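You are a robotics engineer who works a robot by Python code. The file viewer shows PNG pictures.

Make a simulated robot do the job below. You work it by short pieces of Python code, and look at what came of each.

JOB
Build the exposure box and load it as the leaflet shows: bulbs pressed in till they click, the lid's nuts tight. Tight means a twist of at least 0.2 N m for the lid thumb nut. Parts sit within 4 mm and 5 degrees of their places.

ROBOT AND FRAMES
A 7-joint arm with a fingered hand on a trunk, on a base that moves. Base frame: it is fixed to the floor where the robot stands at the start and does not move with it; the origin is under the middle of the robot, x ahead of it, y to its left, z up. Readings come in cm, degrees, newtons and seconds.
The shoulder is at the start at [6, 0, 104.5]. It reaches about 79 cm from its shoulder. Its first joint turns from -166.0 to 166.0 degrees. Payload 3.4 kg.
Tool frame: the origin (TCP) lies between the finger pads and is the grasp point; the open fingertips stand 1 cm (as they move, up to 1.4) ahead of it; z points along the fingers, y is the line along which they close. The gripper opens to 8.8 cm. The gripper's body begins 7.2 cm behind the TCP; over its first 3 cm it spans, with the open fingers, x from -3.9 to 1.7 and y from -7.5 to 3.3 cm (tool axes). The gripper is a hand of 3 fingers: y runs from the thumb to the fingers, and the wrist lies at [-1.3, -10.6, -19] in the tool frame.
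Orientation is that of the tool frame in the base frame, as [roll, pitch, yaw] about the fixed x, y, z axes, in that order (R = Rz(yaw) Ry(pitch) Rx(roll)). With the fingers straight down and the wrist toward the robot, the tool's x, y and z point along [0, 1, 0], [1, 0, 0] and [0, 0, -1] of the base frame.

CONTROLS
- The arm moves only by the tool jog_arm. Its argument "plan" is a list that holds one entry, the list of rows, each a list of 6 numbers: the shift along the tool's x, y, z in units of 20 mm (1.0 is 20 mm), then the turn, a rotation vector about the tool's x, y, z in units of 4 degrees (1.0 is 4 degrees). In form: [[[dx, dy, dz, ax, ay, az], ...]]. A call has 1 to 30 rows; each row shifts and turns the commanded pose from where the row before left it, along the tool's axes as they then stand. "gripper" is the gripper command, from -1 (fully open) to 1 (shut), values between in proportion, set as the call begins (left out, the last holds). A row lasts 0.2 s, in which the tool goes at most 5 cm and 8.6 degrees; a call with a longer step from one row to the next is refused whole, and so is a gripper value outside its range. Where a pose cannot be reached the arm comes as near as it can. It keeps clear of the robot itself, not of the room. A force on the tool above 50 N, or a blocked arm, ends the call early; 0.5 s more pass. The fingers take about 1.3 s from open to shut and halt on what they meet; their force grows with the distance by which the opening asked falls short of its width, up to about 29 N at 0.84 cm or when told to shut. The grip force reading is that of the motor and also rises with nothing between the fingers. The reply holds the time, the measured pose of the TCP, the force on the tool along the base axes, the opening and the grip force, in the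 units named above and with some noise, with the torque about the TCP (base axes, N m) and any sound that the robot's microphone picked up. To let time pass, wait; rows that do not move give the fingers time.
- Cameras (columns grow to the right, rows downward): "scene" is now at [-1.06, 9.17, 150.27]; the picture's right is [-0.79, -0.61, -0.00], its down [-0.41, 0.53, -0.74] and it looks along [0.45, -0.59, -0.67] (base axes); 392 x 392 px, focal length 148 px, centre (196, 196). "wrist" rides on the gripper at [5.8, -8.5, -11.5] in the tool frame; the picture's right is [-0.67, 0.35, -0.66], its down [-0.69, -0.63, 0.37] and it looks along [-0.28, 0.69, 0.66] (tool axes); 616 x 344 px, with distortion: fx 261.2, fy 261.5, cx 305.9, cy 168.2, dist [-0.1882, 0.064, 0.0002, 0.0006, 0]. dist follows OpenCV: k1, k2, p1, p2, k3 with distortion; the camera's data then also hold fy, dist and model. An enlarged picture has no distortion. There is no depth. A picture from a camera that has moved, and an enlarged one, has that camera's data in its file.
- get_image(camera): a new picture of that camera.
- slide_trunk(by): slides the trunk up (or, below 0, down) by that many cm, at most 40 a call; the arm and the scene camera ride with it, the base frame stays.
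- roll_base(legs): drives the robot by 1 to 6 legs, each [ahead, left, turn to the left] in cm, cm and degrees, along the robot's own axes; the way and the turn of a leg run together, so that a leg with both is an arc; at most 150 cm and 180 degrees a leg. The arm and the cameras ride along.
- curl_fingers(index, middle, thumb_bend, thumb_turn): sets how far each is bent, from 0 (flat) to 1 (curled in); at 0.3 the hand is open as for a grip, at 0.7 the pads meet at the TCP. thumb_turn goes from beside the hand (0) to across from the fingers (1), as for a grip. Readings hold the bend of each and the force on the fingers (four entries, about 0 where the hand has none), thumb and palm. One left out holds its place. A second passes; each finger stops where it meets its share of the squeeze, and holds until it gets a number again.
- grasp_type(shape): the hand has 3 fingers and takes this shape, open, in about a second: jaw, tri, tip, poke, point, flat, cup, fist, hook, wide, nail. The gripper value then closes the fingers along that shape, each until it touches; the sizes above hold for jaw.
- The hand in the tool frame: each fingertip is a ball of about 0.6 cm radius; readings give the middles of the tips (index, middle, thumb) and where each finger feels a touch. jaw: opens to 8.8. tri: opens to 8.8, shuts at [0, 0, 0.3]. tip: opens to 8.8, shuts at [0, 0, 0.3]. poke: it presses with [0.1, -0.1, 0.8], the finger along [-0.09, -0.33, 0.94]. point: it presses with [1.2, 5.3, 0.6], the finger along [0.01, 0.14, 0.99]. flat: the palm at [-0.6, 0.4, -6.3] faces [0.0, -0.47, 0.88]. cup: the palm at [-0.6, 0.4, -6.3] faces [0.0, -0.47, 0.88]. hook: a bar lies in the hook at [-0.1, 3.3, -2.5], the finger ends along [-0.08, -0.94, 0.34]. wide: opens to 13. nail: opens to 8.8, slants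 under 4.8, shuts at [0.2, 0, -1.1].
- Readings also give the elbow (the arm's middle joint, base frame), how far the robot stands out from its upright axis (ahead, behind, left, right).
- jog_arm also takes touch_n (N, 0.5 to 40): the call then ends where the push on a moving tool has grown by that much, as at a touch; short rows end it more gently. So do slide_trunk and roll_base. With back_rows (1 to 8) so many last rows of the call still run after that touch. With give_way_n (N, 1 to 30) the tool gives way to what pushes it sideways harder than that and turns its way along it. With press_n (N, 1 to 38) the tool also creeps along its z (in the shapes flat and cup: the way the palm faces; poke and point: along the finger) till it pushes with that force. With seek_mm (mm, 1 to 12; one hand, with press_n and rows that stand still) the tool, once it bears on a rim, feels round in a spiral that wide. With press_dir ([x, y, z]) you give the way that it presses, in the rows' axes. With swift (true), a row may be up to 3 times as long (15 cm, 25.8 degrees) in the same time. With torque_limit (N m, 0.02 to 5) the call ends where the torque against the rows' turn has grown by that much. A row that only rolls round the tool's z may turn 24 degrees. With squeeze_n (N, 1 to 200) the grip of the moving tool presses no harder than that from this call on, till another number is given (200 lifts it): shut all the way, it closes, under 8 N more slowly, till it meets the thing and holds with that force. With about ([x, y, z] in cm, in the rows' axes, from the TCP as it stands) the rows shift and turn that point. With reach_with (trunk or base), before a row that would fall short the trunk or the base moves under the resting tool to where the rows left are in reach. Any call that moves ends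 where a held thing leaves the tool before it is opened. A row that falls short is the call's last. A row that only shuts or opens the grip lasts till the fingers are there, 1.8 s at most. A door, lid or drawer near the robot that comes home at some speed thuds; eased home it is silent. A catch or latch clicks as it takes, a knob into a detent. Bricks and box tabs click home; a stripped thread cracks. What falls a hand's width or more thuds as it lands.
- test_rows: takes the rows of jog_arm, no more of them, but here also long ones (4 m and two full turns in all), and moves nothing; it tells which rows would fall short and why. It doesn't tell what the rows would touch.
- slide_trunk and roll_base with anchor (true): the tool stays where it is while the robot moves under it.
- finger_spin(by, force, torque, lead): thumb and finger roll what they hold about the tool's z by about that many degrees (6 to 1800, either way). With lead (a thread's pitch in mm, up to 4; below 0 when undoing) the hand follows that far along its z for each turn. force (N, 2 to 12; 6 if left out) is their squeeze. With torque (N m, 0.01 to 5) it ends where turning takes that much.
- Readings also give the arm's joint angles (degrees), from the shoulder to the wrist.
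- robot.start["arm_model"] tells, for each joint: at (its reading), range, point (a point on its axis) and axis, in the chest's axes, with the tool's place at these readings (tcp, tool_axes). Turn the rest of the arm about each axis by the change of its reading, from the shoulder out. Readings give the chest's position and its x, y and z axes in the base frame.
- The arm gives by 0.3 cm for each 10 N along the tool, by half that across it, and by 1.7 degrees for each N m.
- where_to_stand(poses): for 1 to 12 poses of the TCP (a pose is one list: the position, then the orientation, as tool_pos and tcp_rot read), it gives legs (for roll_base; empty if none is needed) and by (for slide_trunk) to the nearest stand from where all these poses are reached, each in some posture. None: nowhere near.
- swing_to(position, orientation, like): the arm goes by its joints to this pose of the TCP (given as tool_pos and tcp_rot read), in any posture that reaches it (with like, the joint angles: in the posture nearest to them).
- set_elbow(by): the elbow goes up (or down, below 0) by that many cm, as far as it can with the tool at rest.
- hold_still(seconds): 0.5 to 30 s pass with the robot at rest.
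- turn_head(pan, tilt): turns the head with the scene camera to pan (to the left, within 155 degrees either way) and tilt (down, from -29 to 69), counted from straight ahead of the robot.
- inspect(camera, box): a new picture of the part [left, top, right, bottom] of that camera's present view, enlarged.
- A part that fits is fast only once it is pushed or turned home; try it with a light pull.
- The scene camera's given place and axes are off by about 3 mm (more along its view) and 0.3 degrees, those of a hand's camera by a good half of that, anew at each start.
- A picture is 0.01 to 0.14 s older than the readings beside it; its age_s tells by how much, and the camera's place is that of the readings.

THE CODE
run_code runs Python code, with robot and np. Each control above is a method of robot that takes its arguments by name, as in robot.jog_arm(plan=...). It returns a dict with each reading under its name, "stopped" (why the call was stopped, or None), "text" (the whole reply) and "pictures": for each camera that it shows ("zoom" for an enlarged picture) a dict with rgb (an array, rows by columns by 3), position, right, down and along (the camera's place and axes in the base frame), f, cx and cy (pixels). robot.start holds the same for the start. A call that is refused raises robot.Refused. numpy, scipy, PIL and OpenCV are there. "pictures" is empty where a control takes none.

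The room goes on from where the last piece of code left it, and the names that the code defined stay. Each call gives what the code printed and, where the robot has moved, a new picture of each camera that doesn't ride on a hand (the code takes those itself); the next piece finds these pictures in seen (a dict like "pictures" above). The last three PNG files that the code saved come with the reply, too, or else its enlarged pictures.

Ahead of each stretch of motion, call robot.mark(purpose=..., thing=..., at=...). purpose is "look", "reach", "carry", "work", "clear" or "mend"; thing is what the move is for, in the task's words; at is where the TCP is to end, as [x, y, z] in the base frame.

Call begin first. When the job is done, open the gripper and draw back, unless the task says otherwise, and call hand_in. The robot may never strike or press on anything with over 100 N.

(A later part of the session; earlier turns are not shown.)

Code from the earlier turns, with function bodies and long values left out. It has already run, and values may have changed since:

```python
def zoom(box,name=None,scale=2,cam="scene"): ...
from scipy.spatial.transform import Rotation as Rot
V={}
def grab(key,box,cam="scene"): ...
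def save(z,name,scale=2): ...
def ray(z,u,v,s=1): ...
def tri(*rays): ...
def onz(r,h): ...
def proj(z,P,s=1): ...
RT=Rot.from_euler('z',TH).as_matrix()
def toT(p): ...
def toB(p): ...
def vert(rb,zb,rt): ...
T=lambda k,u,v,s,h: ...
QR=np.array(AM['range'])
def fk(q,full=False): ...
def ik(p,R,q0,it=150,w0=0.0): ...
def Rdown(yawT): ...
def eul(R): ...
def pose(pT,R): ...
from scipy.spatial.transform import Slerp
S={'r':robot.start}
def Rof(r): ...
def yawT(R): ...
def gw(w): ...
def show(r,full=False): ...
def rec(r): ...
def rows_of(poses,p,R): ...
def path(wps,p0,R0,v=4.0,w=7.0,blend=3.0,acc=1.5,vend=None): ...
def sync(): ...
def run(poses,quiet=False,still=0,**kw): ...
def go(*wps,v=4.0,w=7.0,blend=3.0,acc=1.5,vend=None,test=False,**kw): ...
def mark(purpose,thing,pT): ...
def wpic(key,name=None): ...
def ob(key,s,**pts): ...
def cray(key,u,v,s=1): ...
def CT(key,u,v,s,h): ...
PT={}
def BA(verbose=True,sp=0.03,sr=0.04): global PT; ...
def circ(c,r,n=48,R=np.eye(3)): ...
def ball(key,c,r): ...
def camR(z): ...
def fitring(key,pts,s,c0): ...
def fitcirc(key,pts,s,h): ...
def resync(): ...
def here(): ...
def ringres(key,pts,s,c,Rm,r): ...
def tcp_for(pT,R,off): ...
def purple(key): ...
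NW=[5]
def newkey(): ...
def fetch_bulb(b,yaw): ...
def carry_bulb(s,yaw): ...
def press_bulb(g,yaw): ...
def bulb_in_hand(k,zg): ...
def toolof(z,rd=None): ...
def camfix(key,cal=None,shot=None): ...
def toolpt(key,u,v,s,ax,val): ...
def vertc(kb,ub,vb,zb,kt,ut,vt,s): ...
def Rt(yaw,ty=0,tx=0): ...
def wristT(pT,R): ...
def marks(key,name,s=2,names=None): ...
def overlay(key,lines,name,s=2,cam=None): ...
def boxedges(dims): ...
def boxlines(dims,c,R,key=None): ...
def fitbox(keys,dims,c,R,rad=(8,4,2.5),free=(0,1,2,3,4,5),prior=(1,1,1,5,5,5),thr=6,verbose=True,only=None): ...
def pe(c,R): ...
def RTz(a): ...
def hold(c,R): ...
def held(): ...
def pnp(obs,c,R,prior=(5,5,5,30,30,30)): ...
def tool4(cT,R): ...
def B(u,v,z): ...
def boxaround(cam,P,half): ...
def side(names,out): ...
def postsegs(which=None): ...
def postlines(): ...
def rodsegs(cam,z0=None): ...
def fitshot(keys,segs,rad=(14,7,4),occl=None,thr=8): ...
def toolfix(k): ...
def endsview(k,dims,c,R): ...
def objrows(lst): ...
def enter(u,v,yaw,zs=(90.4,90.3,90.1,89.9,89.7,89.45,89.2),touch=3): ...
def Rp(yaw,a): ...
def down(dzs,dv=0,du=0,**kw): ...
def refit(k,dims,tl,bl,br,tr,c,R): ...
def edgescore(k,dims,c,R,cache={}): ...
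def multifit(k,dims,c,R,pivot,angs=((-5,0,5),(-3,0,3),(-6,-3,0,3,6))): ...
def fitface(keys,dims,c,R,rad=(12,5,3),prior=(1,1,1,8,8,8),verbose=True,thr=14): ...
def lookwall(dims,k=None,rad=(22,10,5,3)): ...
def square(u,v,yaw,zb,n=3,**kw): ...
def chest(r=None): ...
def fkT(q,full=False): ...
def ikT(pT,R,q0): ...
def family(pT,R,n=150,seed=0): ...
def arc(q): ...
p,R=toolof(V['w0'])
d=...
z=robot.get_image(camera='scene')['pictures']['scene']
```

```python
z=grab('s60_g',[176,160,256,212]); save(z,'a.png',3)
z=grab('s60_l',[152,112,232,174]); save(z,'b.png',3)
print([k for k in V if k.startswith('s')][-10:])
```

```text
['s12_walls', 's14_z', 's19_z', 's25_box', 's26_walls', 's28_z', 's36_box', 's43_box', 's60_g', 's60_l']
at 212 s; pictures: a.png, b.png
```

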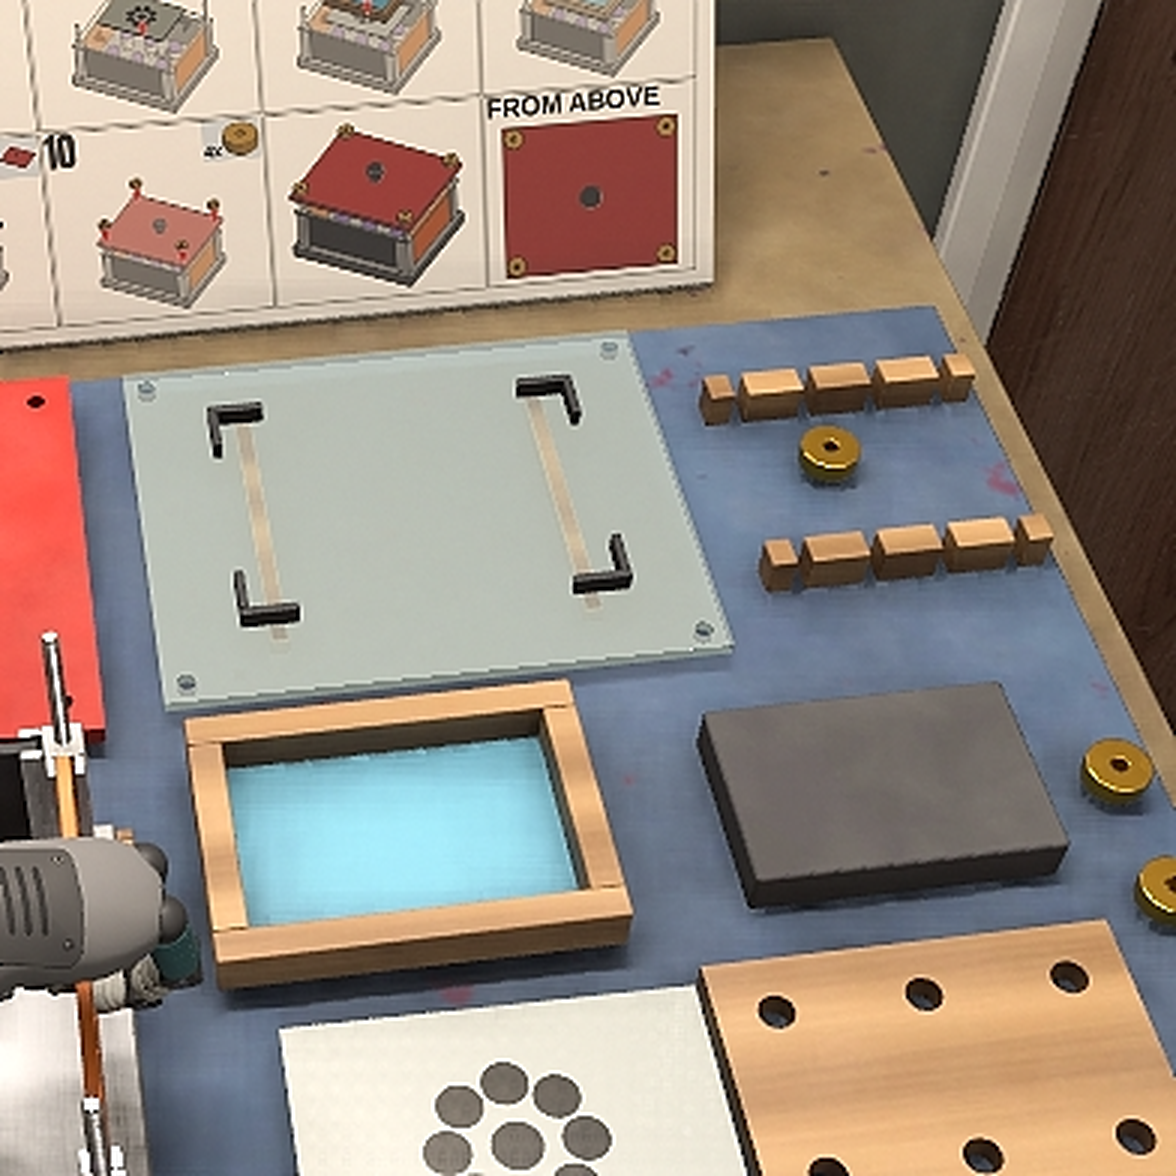

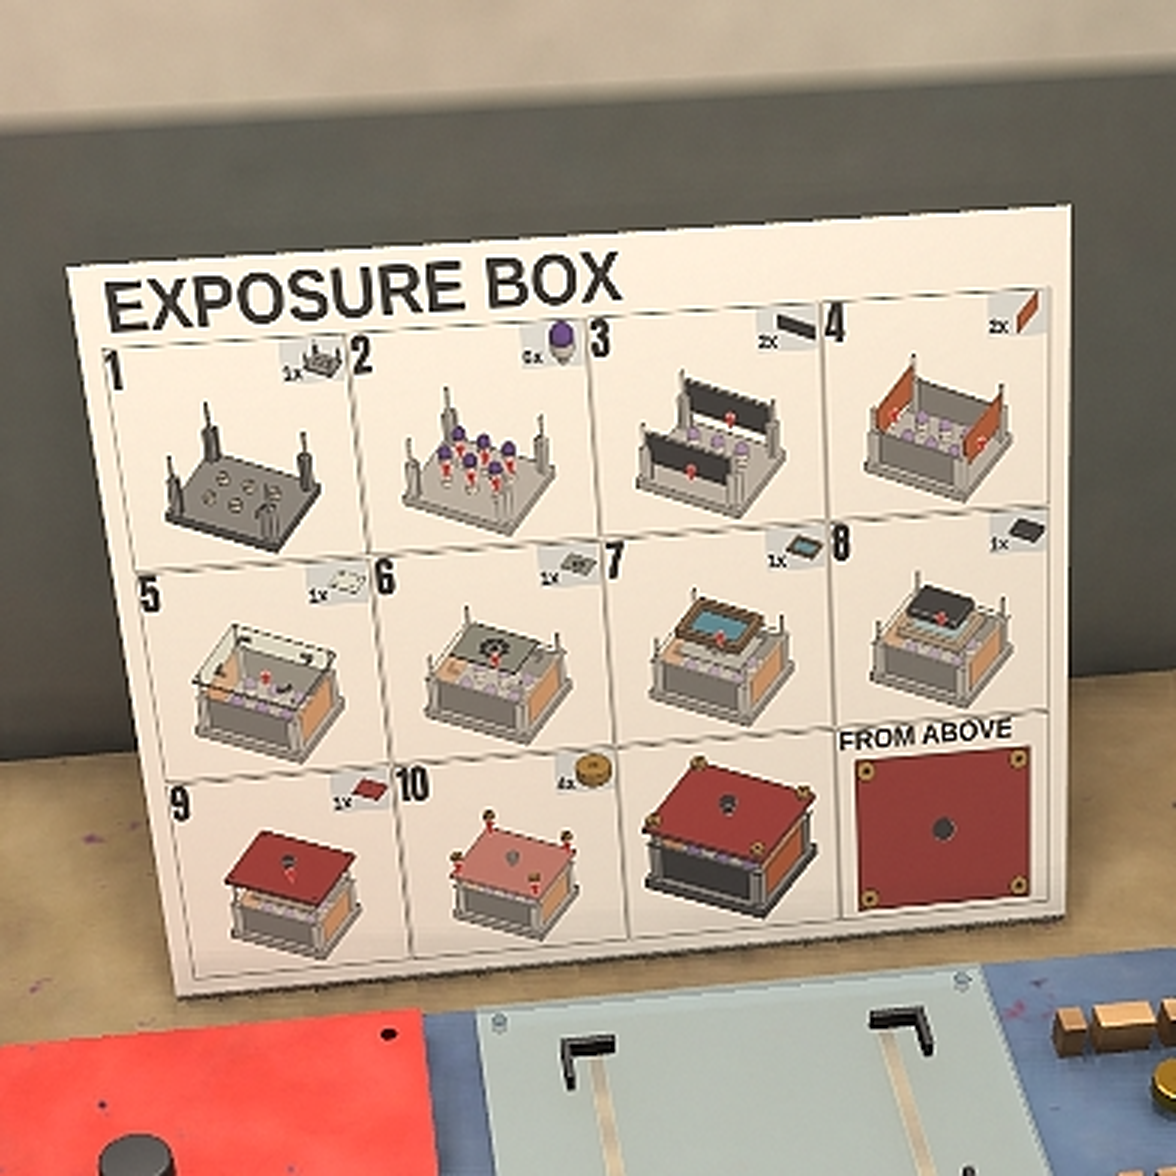

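```python
def Rg(a,lean=15,yaw=-90): return Rdown(yaw)@Rot.from_euler('x',90-a,degrees=True).as_matrix()@Rot.from_euler('y',lean,degrees=True).as_matrix()
MID=np.array([-0.9,1.05,0.3])
q=np.array(S['r']['joint angles'],float)
print(QR.tolist())
seq=[((-0.5,-11,98),Rt(-88,16)),(tcp_for((23.6,-39,88),Rg(80),MID),Rg(80)),(tcp_for((23.6,-38.5,81.4),Rg(80),MID),Rg(80)),(tcp_for((23.6,-37.9,82.5),Rg(30),MID),Rg(30)),(tcp_for((23.6,-35.4,82.8),Rg(25),MID),Rg(25))]
for th in (20,35,50,65):
    seq.append((np.array([24.4,-15-20.5*np.cos(np.radians(th)),81+20.5*np.sin(np.radians(th))]),Rg(max(th,25))))
seq+= [(np.array([24.4,-15-17*np.cos(np.radians(65)),81+17*np.sin(np.radians(65))]),Rg(65)),((22,-22,101),Rg(30)),((15,-18,101),Rg(0)),((-1,-6.3,100),Rg(0)),((-1,-6.3,93.5),Rg(0)),((-1,-13,90),Rg(10))]
p0,R0=here(),S['R']
for p1,R1 in seq:
    sl=Slerp([0,1],Rot.from_matrix([R0,R1]))
    for t in np.linspace(0,1,9)[1:]:
        q,e=ikT(np.array(p0)+(np.array(p1)-p0)*t,sl(t).as_matrix(),q)
    o=fkT(q,True)
    print(np.round(p1,1),'q',q.round(0),'e %.2f'%e,'elbow',o[2][3].round(0),'wrist',wristT(p1,R1).round(0))
    p0,R0=np.array(p1,float),R1
```

```text
[[-164.0, 164.0], [-84.0, 118.0], [-147.0, 147.0], [2.0, 147.0], [-164.0, 164.0], [-115.0, 115.0], [-172.0, 172.0]]
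[ -0.5 -11.   98. ] q [-107.   75. -101.  108.   36.   79.   92.] e 0.00 elbow [-38.  -2. 112.] wrist [ -7.  -1. 116.]
[ 24.4 -38.1  88.7] q [-28.  75. -75.  62.  50.  60.  72.] e 0.00 elbow [-10. -18. 110.] wrist [ 18. -31. 108.]
[ 24.4 -37.6  82.1] q [-29.  81. -71.  63.  53.  54.  74.] e 0.01 elbow [-10. -17. 107.] wrist [ 18. -30. 102.]
[ 24.4 -37.8  83.7] q [  8.  79. -47.  37.  73.  79.  62.] e 0.00 elbow [ -9. -33. 107.] wrist [ 18. -48. 102.]
[ 24.4 -35.4  84. ] q [  6.  78. -45.  40.  75.  80.  61.] e 0.00 elbow [ -8. -32. 108.] wrist [ 18. -47. 101.]
[ 24.4 -34.3  88. ] q [  3.  72. -46.  44.  74.  83.  63.] e 0.00 elbow [ -9. -31. 110.] wrist [ 18. -46. 105.]
[ 24.4 -31.8  92.8] q [ -8.  64. -53.  52.  67.  80.  66.] e 0.00 elbow [-10. -26. 114.] wrist [ 18. -40. 112.]
[ 24.4 -28.2  96.7] q [-21.  60. -62.  54.  57.  78.  74.] e 0.00 elbow [-11. -21. 116.] wrist [ 18. -32. 117.]
[ 24.4 -23.7  99.6] q [-32.  62. -70.  49.  47.  81.  85.] e 0.00 elbow [-12. -17. 116.] wrist [ 18. -22. 120.]
[ 24.4 -22.2  96.4] q [-35.  64. -70.  53.  47.  76.  86.] e 0.00 elbow [-13. -16. 115.] wrist [ 18. -20. 117.]
[ 22 -22 101] q [-23.  50. -57.  63.  65.  83.  74.] e 0.00 elbow [-13. -21. 119.] wrist [ 16. -32. 119.]
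[ 15 -18 101] q [-24.  38. -47.  93.  81.  86.  58.] e 0.00 elbow [-17. -22. 123.] wrist [  9. -36. 112.]
[ -1.   -6.3 100. ] q [-55.  -2. -49. 137.  73.  50.  57.] e 0.00 elbow [-31. -27. 130.] wrist [ -7. -24. 111.]
[-1.  -6.3 93.5] q [-52.  16. -47. 139.  92.  59.  39.] e 0.00 elbow [-26. -21. 129.] wrist [ -7. -24. 104.]
[ -1 -13  90] q [-48.  20. -53. 139.  83.  58.  35.] e 0.00 elbow [-25. -21. 128.] wrist [ -7. -29. 104.]
at 212 s; pictures: none, as the robot has not moved
```

```python
mark('clear','orange wall',(-0.5,-11,93.5))
run([],still=1,gripper=gw(2.2))
h=here()
go((h+[0,0,4.6],S['R']),v=3,acc=1.5,vend=3)
pre=tcp_for((23.7,-39.6,86.0),Rg(80),MID)
mark('reach','glass',pre)
go(((2,-21,96.5),Rg(87)),((19,-36,92),Rg(82)),(pre,Rg(80)),v=4.5)
rec(robot.curl_fingers(index=0.60,middle=0.66,thumb_bend=0.15)); show(S['r'],True)
wpic('w48','a.png')
z=grab('s48_g',[184,150,256,210]); save(z,'b.png',3)
z=grab('s48_box',[130,168,194,246]); save(z,'c.png',2.5)
```

```text
t212.7 T [ -0.51 -10.94  88.77] yaw -88.0 z [0.279, -0.024, -0.96] F [0.01 0.22 0.  ] M [ 0.   -0.01  0.02] w 0.62 gf 0.0 stop: None | mean force: [-0.44, -0.79, -0.18] / joints allow a turn about the tool's z of: [110.0, -10.0]
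t214.0 T [ -0.59 -10.99  93.16] yaw -88.0 z [0.279, -0.024, -0.96] F [0.63 0.07 0.  ] M [ 0.04 -0.01  0.01] w 2.01 gf 0.1 stop: None | joints allow a turn about the tool's z of: [100.0, -10.0]
t216.9 T [ 24.47 -38.74  86.33] yaw -90.1 z [0.251, 0.172, -0.952] F [ 1.07 -0.17  0.1 ] M [0.02 0.01 0.01] w 2.01 gf 0.1 stop: None | joints allow a turn about the tool's z of: [20.0, -40.0]
time: 218.4
tool_pos: [63.0, -52.54, 86.32]
tcp_rot: [-169.4, -14.4, -27.1]
contact_force: [-0.3, -0.2, 0.8]
mean force: [-0.05, -0.23, -0.04]
ft_torque: [-0.02, 0.01, -0.02]
grip_width: 6.15
gripper_force: 0.2
shape: fingers
bend: [0.6, 0.66, 0.11, 1.0]
finger forces: [0.1, 0.0, 0.0, 0.1, 0.0, 0.1]
fingertips: [[0.43, 1.74, 0.31], [-0.9, 1.11, 0.34], [-0.56, -5.9, -0.24]]
joint angles: [-27.1, 77.2, -73.4, 61.6, 51.0, 58.3, 71.9]
elbow: [40.35, -19.92, 109.18]
trunk travel left (down, up): [-51.7, 7.3]
robot x, y, heading: [9.34, -15.25, -24.4]
stands out: [68.7, 26.8, 27.7, 28.1]
chest position: [9.14, -15.36, 104.39]
chest axes: [[0.9123, -0.4095, -0.0002], [0.4095, 0.9123, -0.0006], [0.0004, 0.0005, 1.0]]
head pan, tilt: [-8.0, 52.0]
at 218 s; pictures: scene, a.png, b.png, c.png
```

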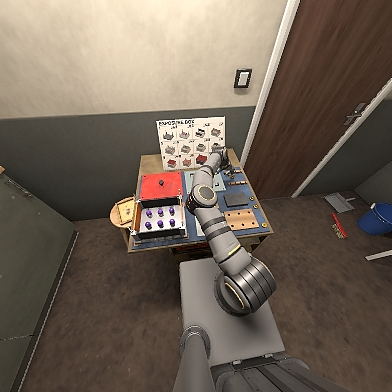

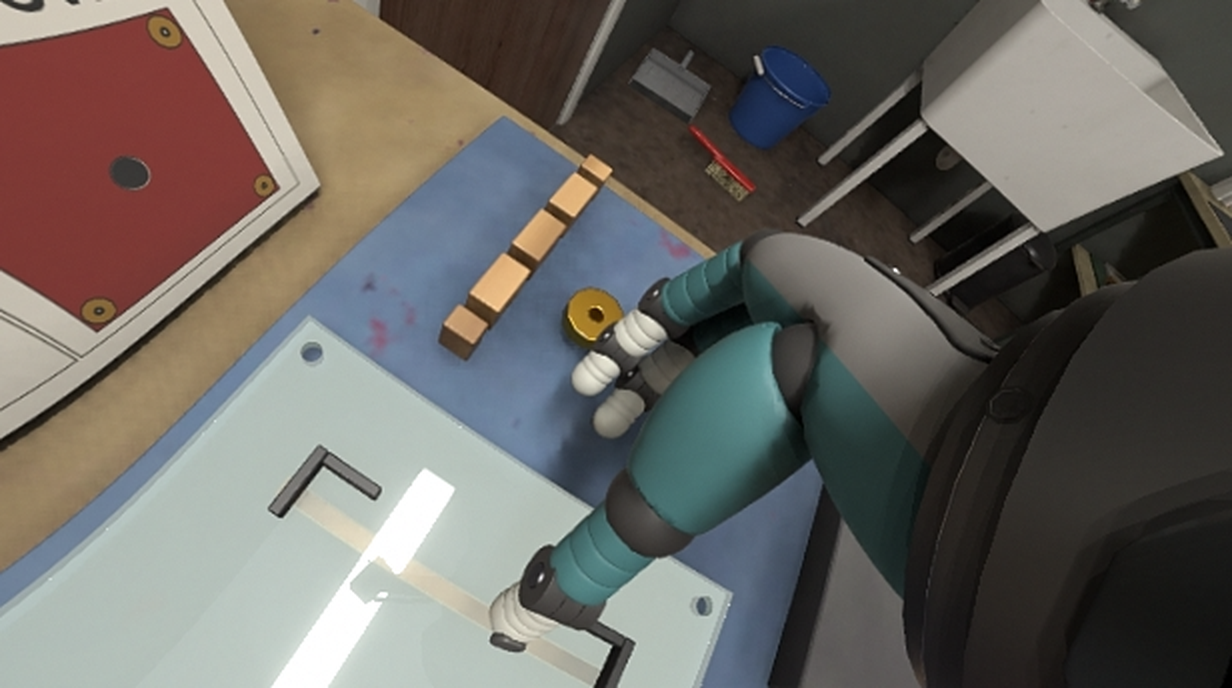

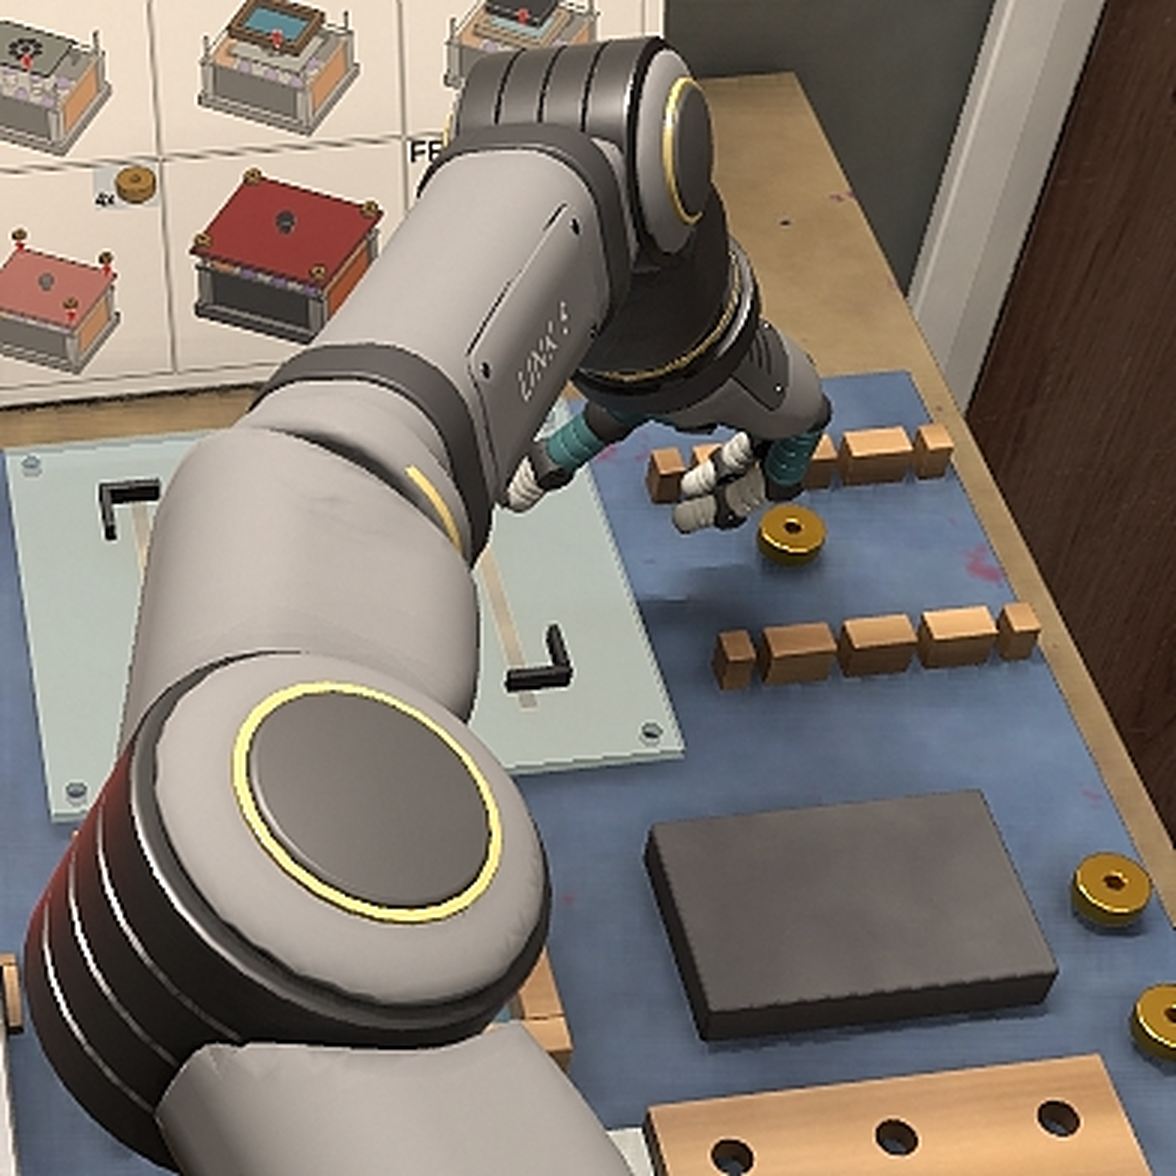

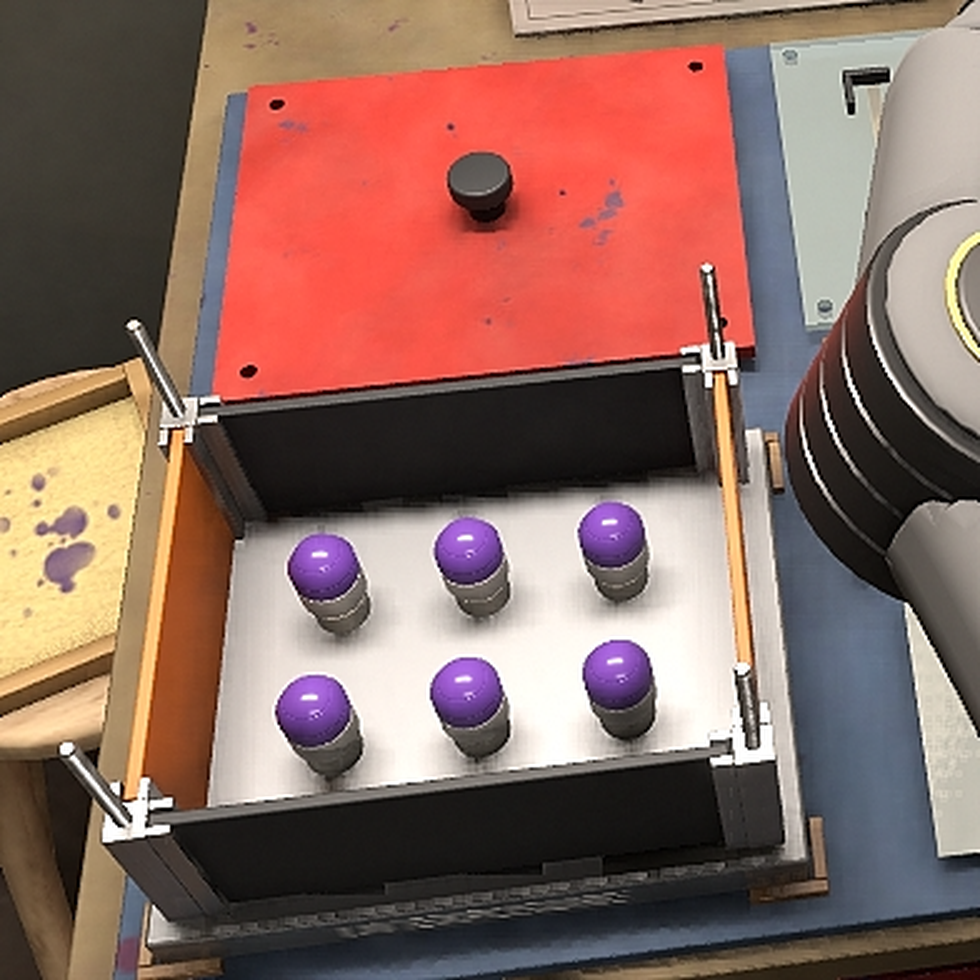

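```python
NW[0]=48
for n,(u,v) in dict(cFR=(309,316),cNR=(733,594),hFR=(312,352),hNR=(702,605)).items():
    print(n,CT('w48',u,v,2,82.08),CT('w48',u,v,2,81.83))
print({k:np.round(v,2).tolist() for k,v in PT.items() if k.lower().startswith('g')})
p,R=toolof(V['w48'])
tips=np.array(S['r']['fingertips'])
print([toT(p+R@t) for t in tips], here(), toT(p))
z=grab('w48_f',[240,120,400,250],'wrist'); 
overlay('w48_f',[(p+R@t)[None] for t in tips[:2]],'a.png',2)
z=grab('w48_e',[120,130,220,210],'wrist'); save(z,'b.png',2)
```

```text
cFR [ 34.36 -37.83  82.08] [ 34.46 -37.91  81.83]
cNR [ 15.37 -37.88  82.08] [ 15.21 -37.96  81.83]
hFR [ 33.37 -36.86  82.08] [ 33.46 -36.92  81.83]
hNR [ 16.49 -36.89  82.08] [ 16.35 -36.96  81.83]
{'glFL': [34.4, -14.86, 82.08], 'glFR': [34.45, -37.89, 82.08], 'glNL': [15.39, -14.89, 82.08], 'glNR': [15.44, -37.91, 82.08], 'glhFL': [33.39, -15.84, 82.08], 'glhFR': [33.44, -36.85, 82.08], 'glhNL': [16.4, -15.88, 82.08], 'glhNR': [16.44, -36.9, 82.09]}
[array([ 25.  , -40.41,  85.82]), array([ 23.72, -39.72,  85.57]), array([ 23.9 , -32.94,  87.45])] [ 24.49 -38.66  86.7 ] [ 24.5  -38.73  86.32]
at 218 s; pictures: a.png, b.png
```

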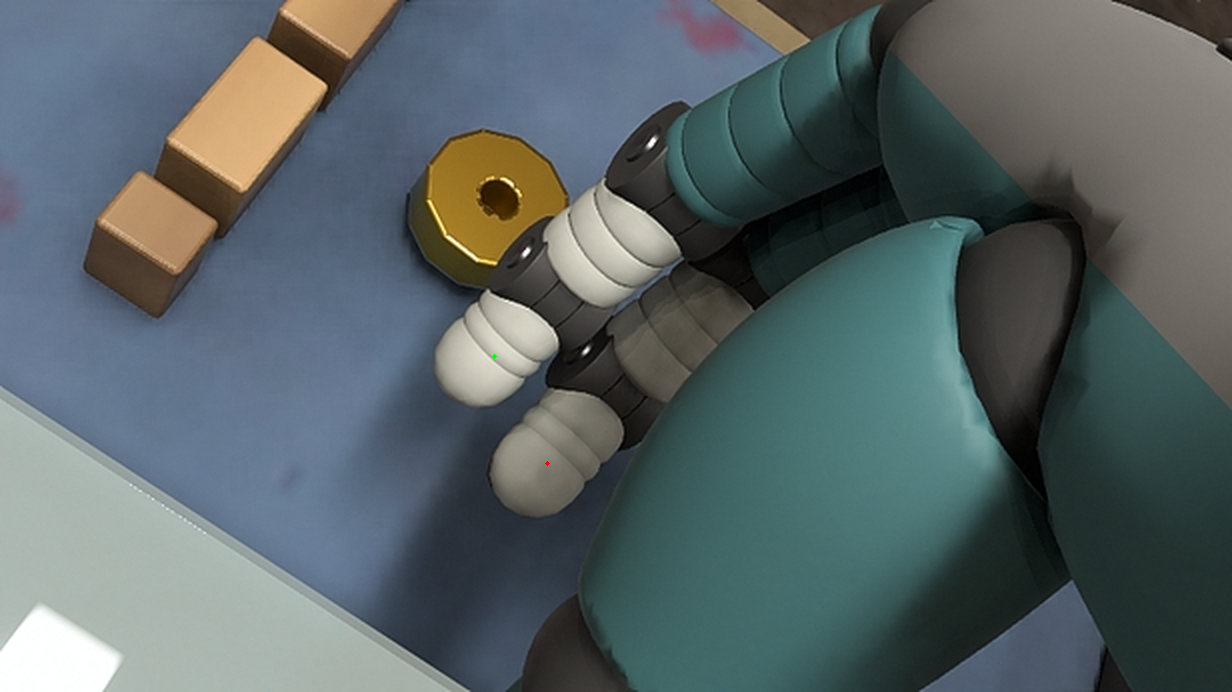

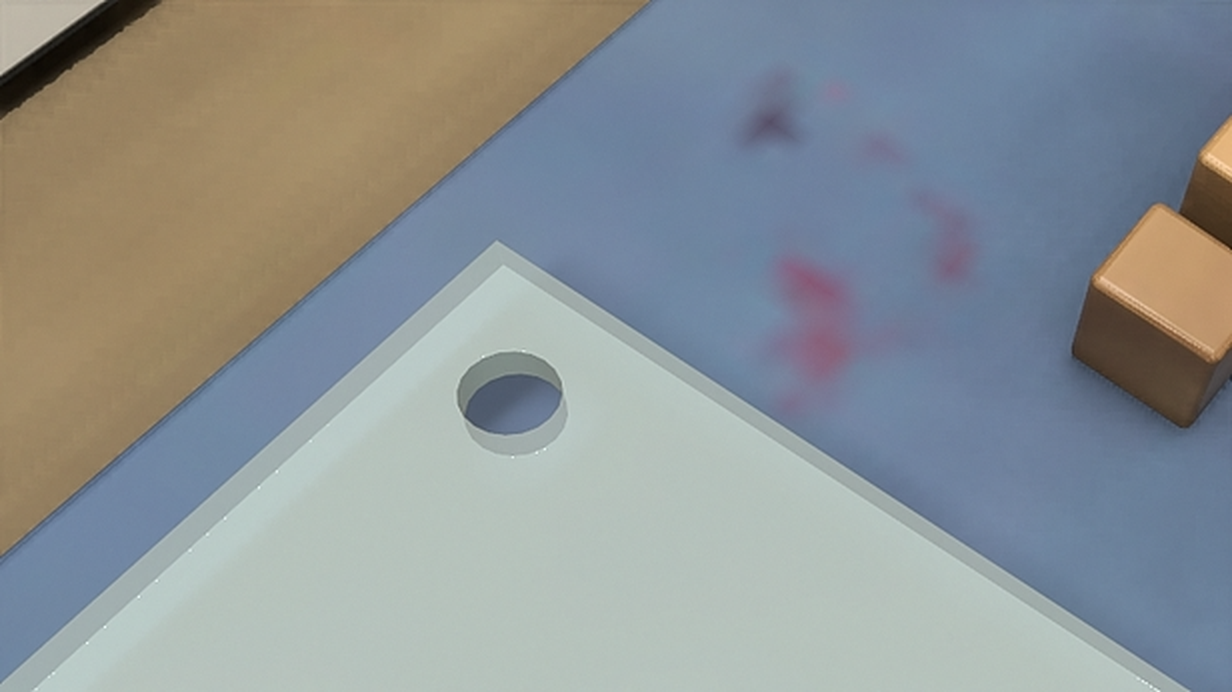

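```python
print('mid DIP',toolpt('w48_f',585,352,2,0,-0.4),'mid tip',toolpt('w48_f',537,470,2,0,-0.9))
print('idx DIP',toolpt('w48_f',520,252,2,0,1.0),'idx PIP',toolpt('w48_f',645,143,2,0,1.05),'idx tip',toolpt('w48_f',481,360,2,0,0.43))
print(resync())
MID=np.array([-0.9,1.11,0.34])
J=dict(mt=(MID,.6),mD=((-0.9,2.45,-0.35),.65),mP=((-0.9,3.6,-2.3),.75),mM=((-1.1,3.3,-6.3),1.1),it=((0.43,1.74,0.31),.6),iD=((0.45,2.8,-0.65),.65),iP=((0.5,3.3,-2.8),.75),th=((-0.56,-5.9,-0.24),.65))
for a in (85,80,70,60,50,40,30,20,10,0):
    R=RT.T@Rg(a)
    print(a,{k:(round((R@(np.array(p)-MID))[1],2),round((R@(np.array(p)-MID))[2]-r,2)) for k,(p,r) in J.items()})
```

```text
mid DIP [-0.4   2.39 -0.22] mid tip [-0.9   1.06  0.51]
idx DIP [ 1.    2.96 -0.09] idx PIP [ 1.05  3.94 -1.98] idx tip [0.43 1.83 0.64]
[ 24.5  -38.73  86.32]
85 {'mt': (np.float64(0.0), np.float64(-0.6)), 'mD': (np.float64(-1.39), np.float64(-0.1)), 'mP': (np.float64(-2.7), np.float64(1.57)), 'mM': (np.float64(-2.74), np.float64(5.05)), 'it': (np.float64(-0.66), np.float64(-0.28)), 'iD': (np.float64(-1.8), np.float64(0.5)), 'iP': (np.float64(-2.48), np.float64(2.44)), 'th': (np.float64(6.93), np.float64(0.61))}
80 {'mt': (np.float64(0.0), np.float64(-0.6)), 'mD': (np.float64(-1.44), np.float64(-0.23)), 'mP': (np.float64(-2.89), np.float64(1.33)), 'mM': (np.float64(-3.26), np.float64(4.79)), 'it': (np.float64(-0.69), np.float64(-0.34)), 'iD': (np.float64(-1.89), np.float64(0.34)), 'iP': (np.float64(-2.75), np.float64(2.21)), 'th': (np.float64(6.79), np.float64(1.21))}
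70 {'mt': (np.float64(0.0), np.float64(-0.6)), 'mD': (np.float64(-1.49), np.float64(-0.48)), 'mP': (np.float64(-3.21), np.float64(0.79)), 'mM': (np.float64(-4.23), np.float64(4.13)), 'it': (np.float64(-0.72), np.float64(-0.46)), 'iD': (np.float64(-2.03), np.float64(-0.0)), 'iP': (np.float64(-3.22), np.float64(1.69)), 'th': (np.float64(6.37), np.float64(2.36))}
60 {'mt': (np.float64(0.0), np.float64(-0.6)), 'mD': (np.float64(-1.49), np.float64(-0.74)), 'mP': (np.float64(-3.43), np.float64(0.21)), 'mM': (np.float64(-5.08), np.float64(3.31)), 'it': (np.float64(-0.73), np.float64(-0.59)), 'iD': (np.float64(-2.12), np.float64(-0.36)), 'iP': (np.float64(-3.59), np.float64(1.1)), 'th': (np.float64(5.75), np.float64(3.42))}
50 {'mt': (np.float64(0.0), np.float64(-0.6)), 'mD': (np.float64(-1.45), np.float64(-1.0)), 'mP': (np.float64(-3.55), np.float64(-0.4)), 'mM': (np.float64(-5.77), np.float64(2.37)), 'it': (np.float64(-0.72), np.float64(-0.72)), 'iD': (np.float64(-2.13), np.float64(-0.74)), 'iP': (np.float64(-3.86), np.float64(0.44)), 'th': (np.float64(4.95), np.float64(4.35))}
40 {'mt': (np.float64(0.0), np.float64(-0.6)), 'mD': (np.float64(-1.37), np.float64(-1.25)), 'mP': (np.float64(-3.55), np.float64(-1.02)), 'mM': (np.float64(-6.28), np.float64(1.31)), 'it': (np.float64(-0.69), np.float64(-0.84)), 'iD': (np.float64(-2.09), np.float64(-1.11)), 'iP': (np.float64(-4.01), np.float64(-0.25)), 'th': (np.float64(4.01), np.float64(5.14))}
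30 {'mt': (np.float64(0.0), np.float64(-0.6)), 'mD': (np.float64(-1.25), np.float64(-1.48)), 'mP': (np.float64(-3.45), np.float64(-1.63)), 'mM': (np.float64(-6.6), np.float64(0.18)), 'it': (np.float64(-0.64), np.float64(-0.96)), 'iD': (np.float64(-1.98), np.float64(-1.46)), 'iP': (np.float64(-4.04), np.float64(-0.95)), 'th': (np.float64(2.94), np.float64(5.74))}
20 {'mt': (np.float64(0.0), np.float64(-0.6)), 'mD': (np.float64(-1.08), np.float64(-1.68)), 'mP': (np.float64(-3.25), np.float64(-2.22)), 'mM': (np.float64(-6.73), np.float64(-0.98)), 'it': (np.float64(-0.57), np.float64(-1.06)), 'iD': (np.float64(-1.8), np.float64(-1.79)), 'iP': (np.float64(-3.94), np.float64(-1.65)), 'th': (np.float64(1.79), np.float64(6.16))}
10 {'mt': (np.float64(0.0), np.float64(-0.6)), 'mD': (np.float64(-0.89), np.float64(-1.85)), 'mP': (np.float64(-2.94), np.float64(-2.76)), 'mM': (np.float64(-6.65), np.float64(-2.15)), 'it': (np.float64(-0.48), np.float64(-1.16)), 'iD': (np.float64(-1.58), np.float64(-2.09)), 'iP': (np.float64(-3.72), np.float64(-2.32)), 'th': (np.float64(0.58), np.float64(6.37))}
0 {'mt': (np.float64(0.0), np.float64(-0.6)), 'mD': (np.float64(-0.67), np.float64(-1.99)), 'mP': (np.float64(-2.55), np.float64(-3.24)), 'mM': (np.float64(-6.36), np.float64(-3.29)), 'it': (np.float64(-0.37), np.float64(-1.23)), 'iD': (np.float64(-1.31), np.float64(-2.34)), 'iP': (np.float64(-3.4), np.float64(-2.94)), 'th': (np.float64(-0.65), np.float64(6.36))}
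at 218 s; pictures: none, as the robot has not moved
```

```python
def tipat(u,v,z,a): return (tcp_for((u,v,z),Rg(a),MID),Rg(a))
def tipnow():
    p,R=np.array(S['r']['tool_pos']),Rof(S['r']); return [toT(p+R@np.array(t)).round(2) for t in S['r']['fingertips']]
mark('reach','glass',tipat(23.7,-38.7,81.4,82)[0])
go(tipat(23.7,-38.9,82.4,82),tipat(23.7,-38.8,81.55,82),v=2,acc=1,vend=0.5,still=2)
print(tipnow(),S['r']['finger forces'])
wpic('w49'); z=grab('w49_f',[220,130,380,260],'wrist'); save(z,'a.png',2)
```

```text
t219.9 T [ 24.5  -37.7   82.27] yaw -89.9 z [0.256, 0.134, -0.957] F [ 1.13 -0.8   1.6 ] M [ 0.   -0.01  0.04] w 6.2 gf 0.7 stop: None | mean force: [-0.15, -0.89, 1.07] / touch: [-, [-1.31, 0.81, 1.02], -] / joints allow a turn about the tool's z of: [20.0, -40.0]
[array([ 25.  , -39.39,  81.84]), array([ 23.69, -38.6 ,  81.58]), array([ 23.89, -31.87,  83.17])] [0.0, 1.6, 0.0, 0.1, 0.0, 0.0]
at 220 s; pictures: scene, a.png
```

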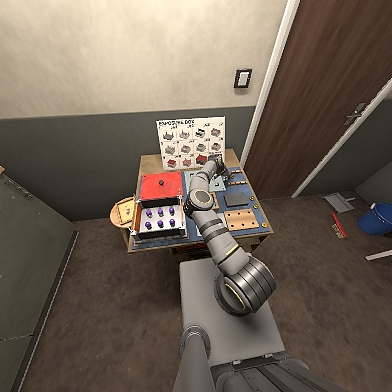

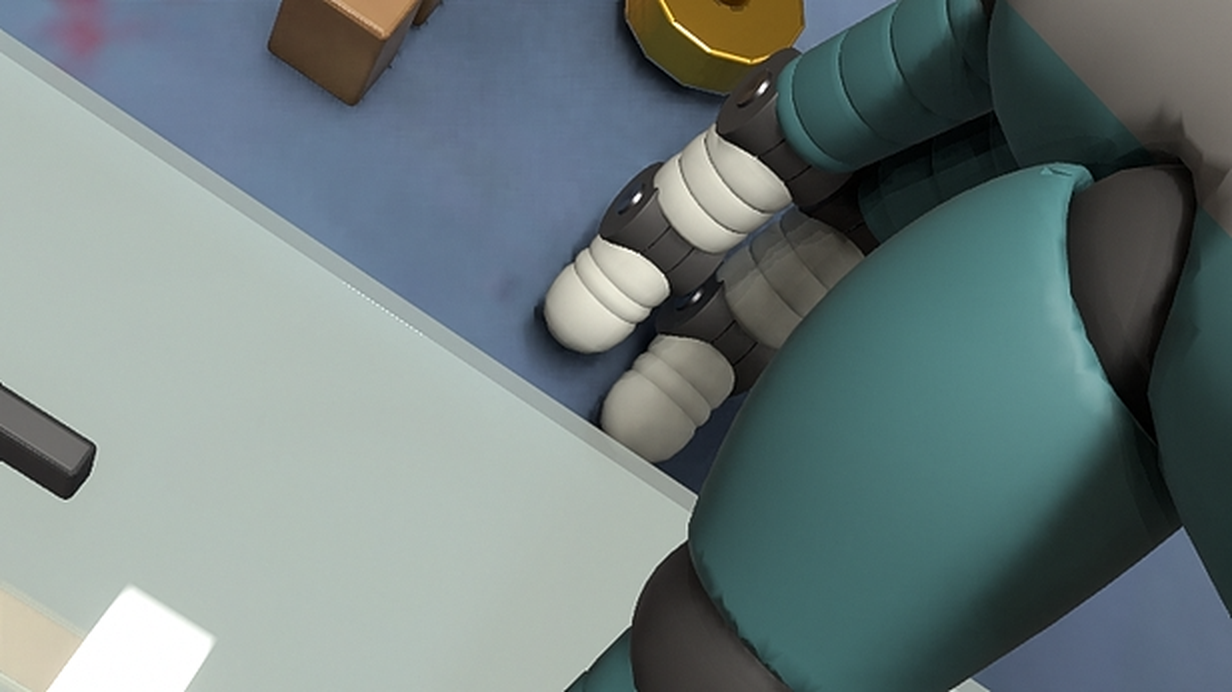

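```python
save(V['w49'],'a.png',2)
p,R=toolof(V['w49']); print(toT(p), toT(p+R@np.array([-1.31,0.81,1.02])))
print('edge',CT('w49_f',0,32,2,82.08),CT('w49_f',697,496,2,82.08),CT('w49_f',0,52,2,81.58),CT('w49_f',693,514,2,81.58))
for zc in (81.35,81.55): print('ball',CT('w49_f',648,412,2,zc),CT('w49_f',591,305,2,zc+0.25))
z=grab('w49_e',[80,80,200,190],'wrist'); save(z,'b.png',2)
z=grab('s49_f',[200,160,246,196]); save(z,'c.png',3)
```

```text
[ 24.54 -37.71  82.27] [ 23.54 -38.33  80.85]
edge [ 32.38 -37.72  82.08] [ 22.98 -37.78  82.08] [ 32.41 -37.77  81.58] [ 22.78 -37.81  81.58]
ball [ 23.81 -38.74  81.35] [ 25.15 -39.4   81.6 ]
ball [ 23.85 -38.63  81.55] [ 25.17 -39.28  81.8 ]
at 220 s; pictures: a.png, b.png, c.png
```

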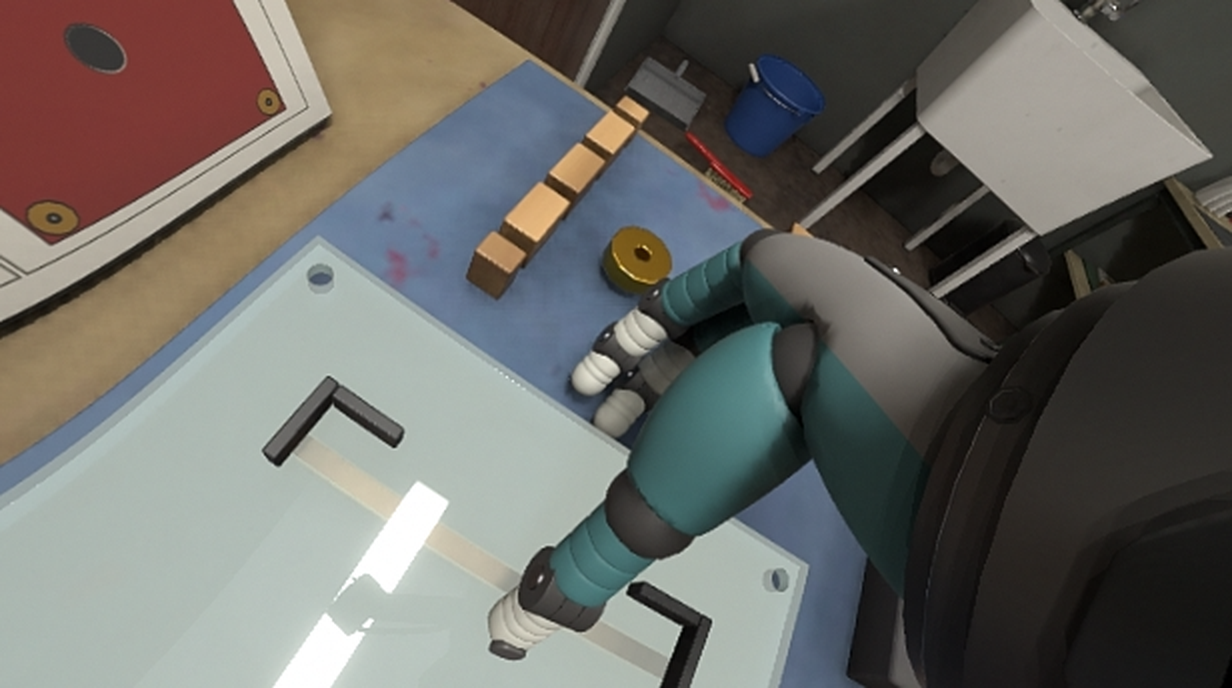

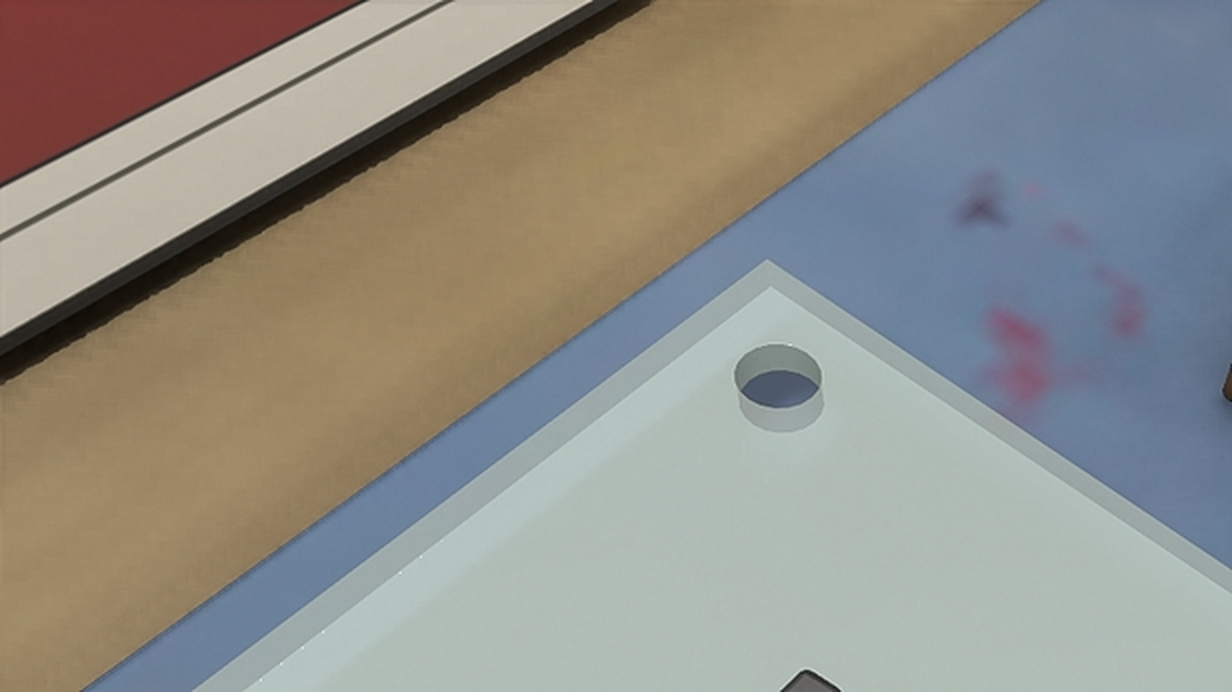

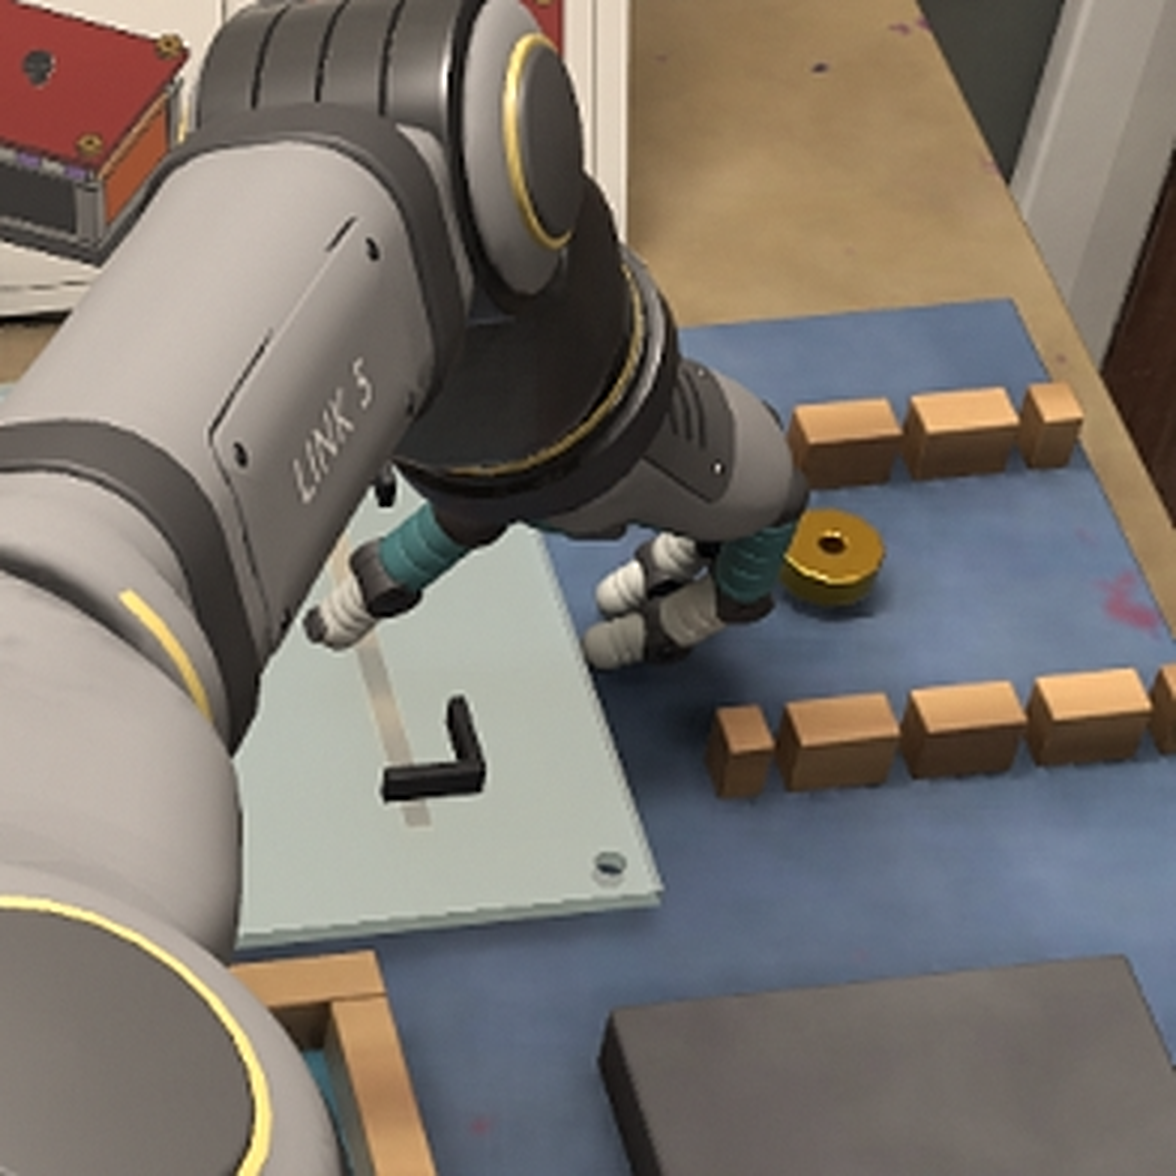

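```python
mark('work','glass',tipat(23.7,-37.96,82.32,47)[0])
seq=[(82,-38.6,81.56),(80,-38.45,81.56),(75,-38.38,81.58),(68,-38.30,81.68),(61,-38.20,81.86),(54,-38.08,82.08),(47,-37.96,82.32)]
ps=[]
for a,v,z in seq:
    p,R=tipat(23.7,v,z,a); ps.append((toB(p),R))
run(ps,still=2)
print(tipnow(),S['r']['finger forces'])
wpic('w50','b.png'); z=grab('w50_f',[220,130,380,260],'wrist'); save(z,'a.png',2)
z=grab('s50_f',[182,160,240,200]); save(z,'c.png',3)
```

```text
t222.0 T [ 24.58 -37.43  83.62] yaw -90.3 z [0.261, 0.657, -0.708] F [-0.17  0.14  0.5 ] M [-0.01 -0.    0.  ] w 6.23 gf 0.0 stop: None | mean force: [-0.12, 0.57, 0.21] / joints allow a turn about the tool's z of: [10.0, -130.0]
[array([ 25.07, -38.58,  82.3 ]), array([ 23.75, -37.8 ,  82.47]), array([ 24.  , -33.17,  87.7 ])] [0.1, 0.3, 0.0, 0.0, 0.0, 0.0]
at 222 s; pictures: scene, b.png, a.png, c.png
```

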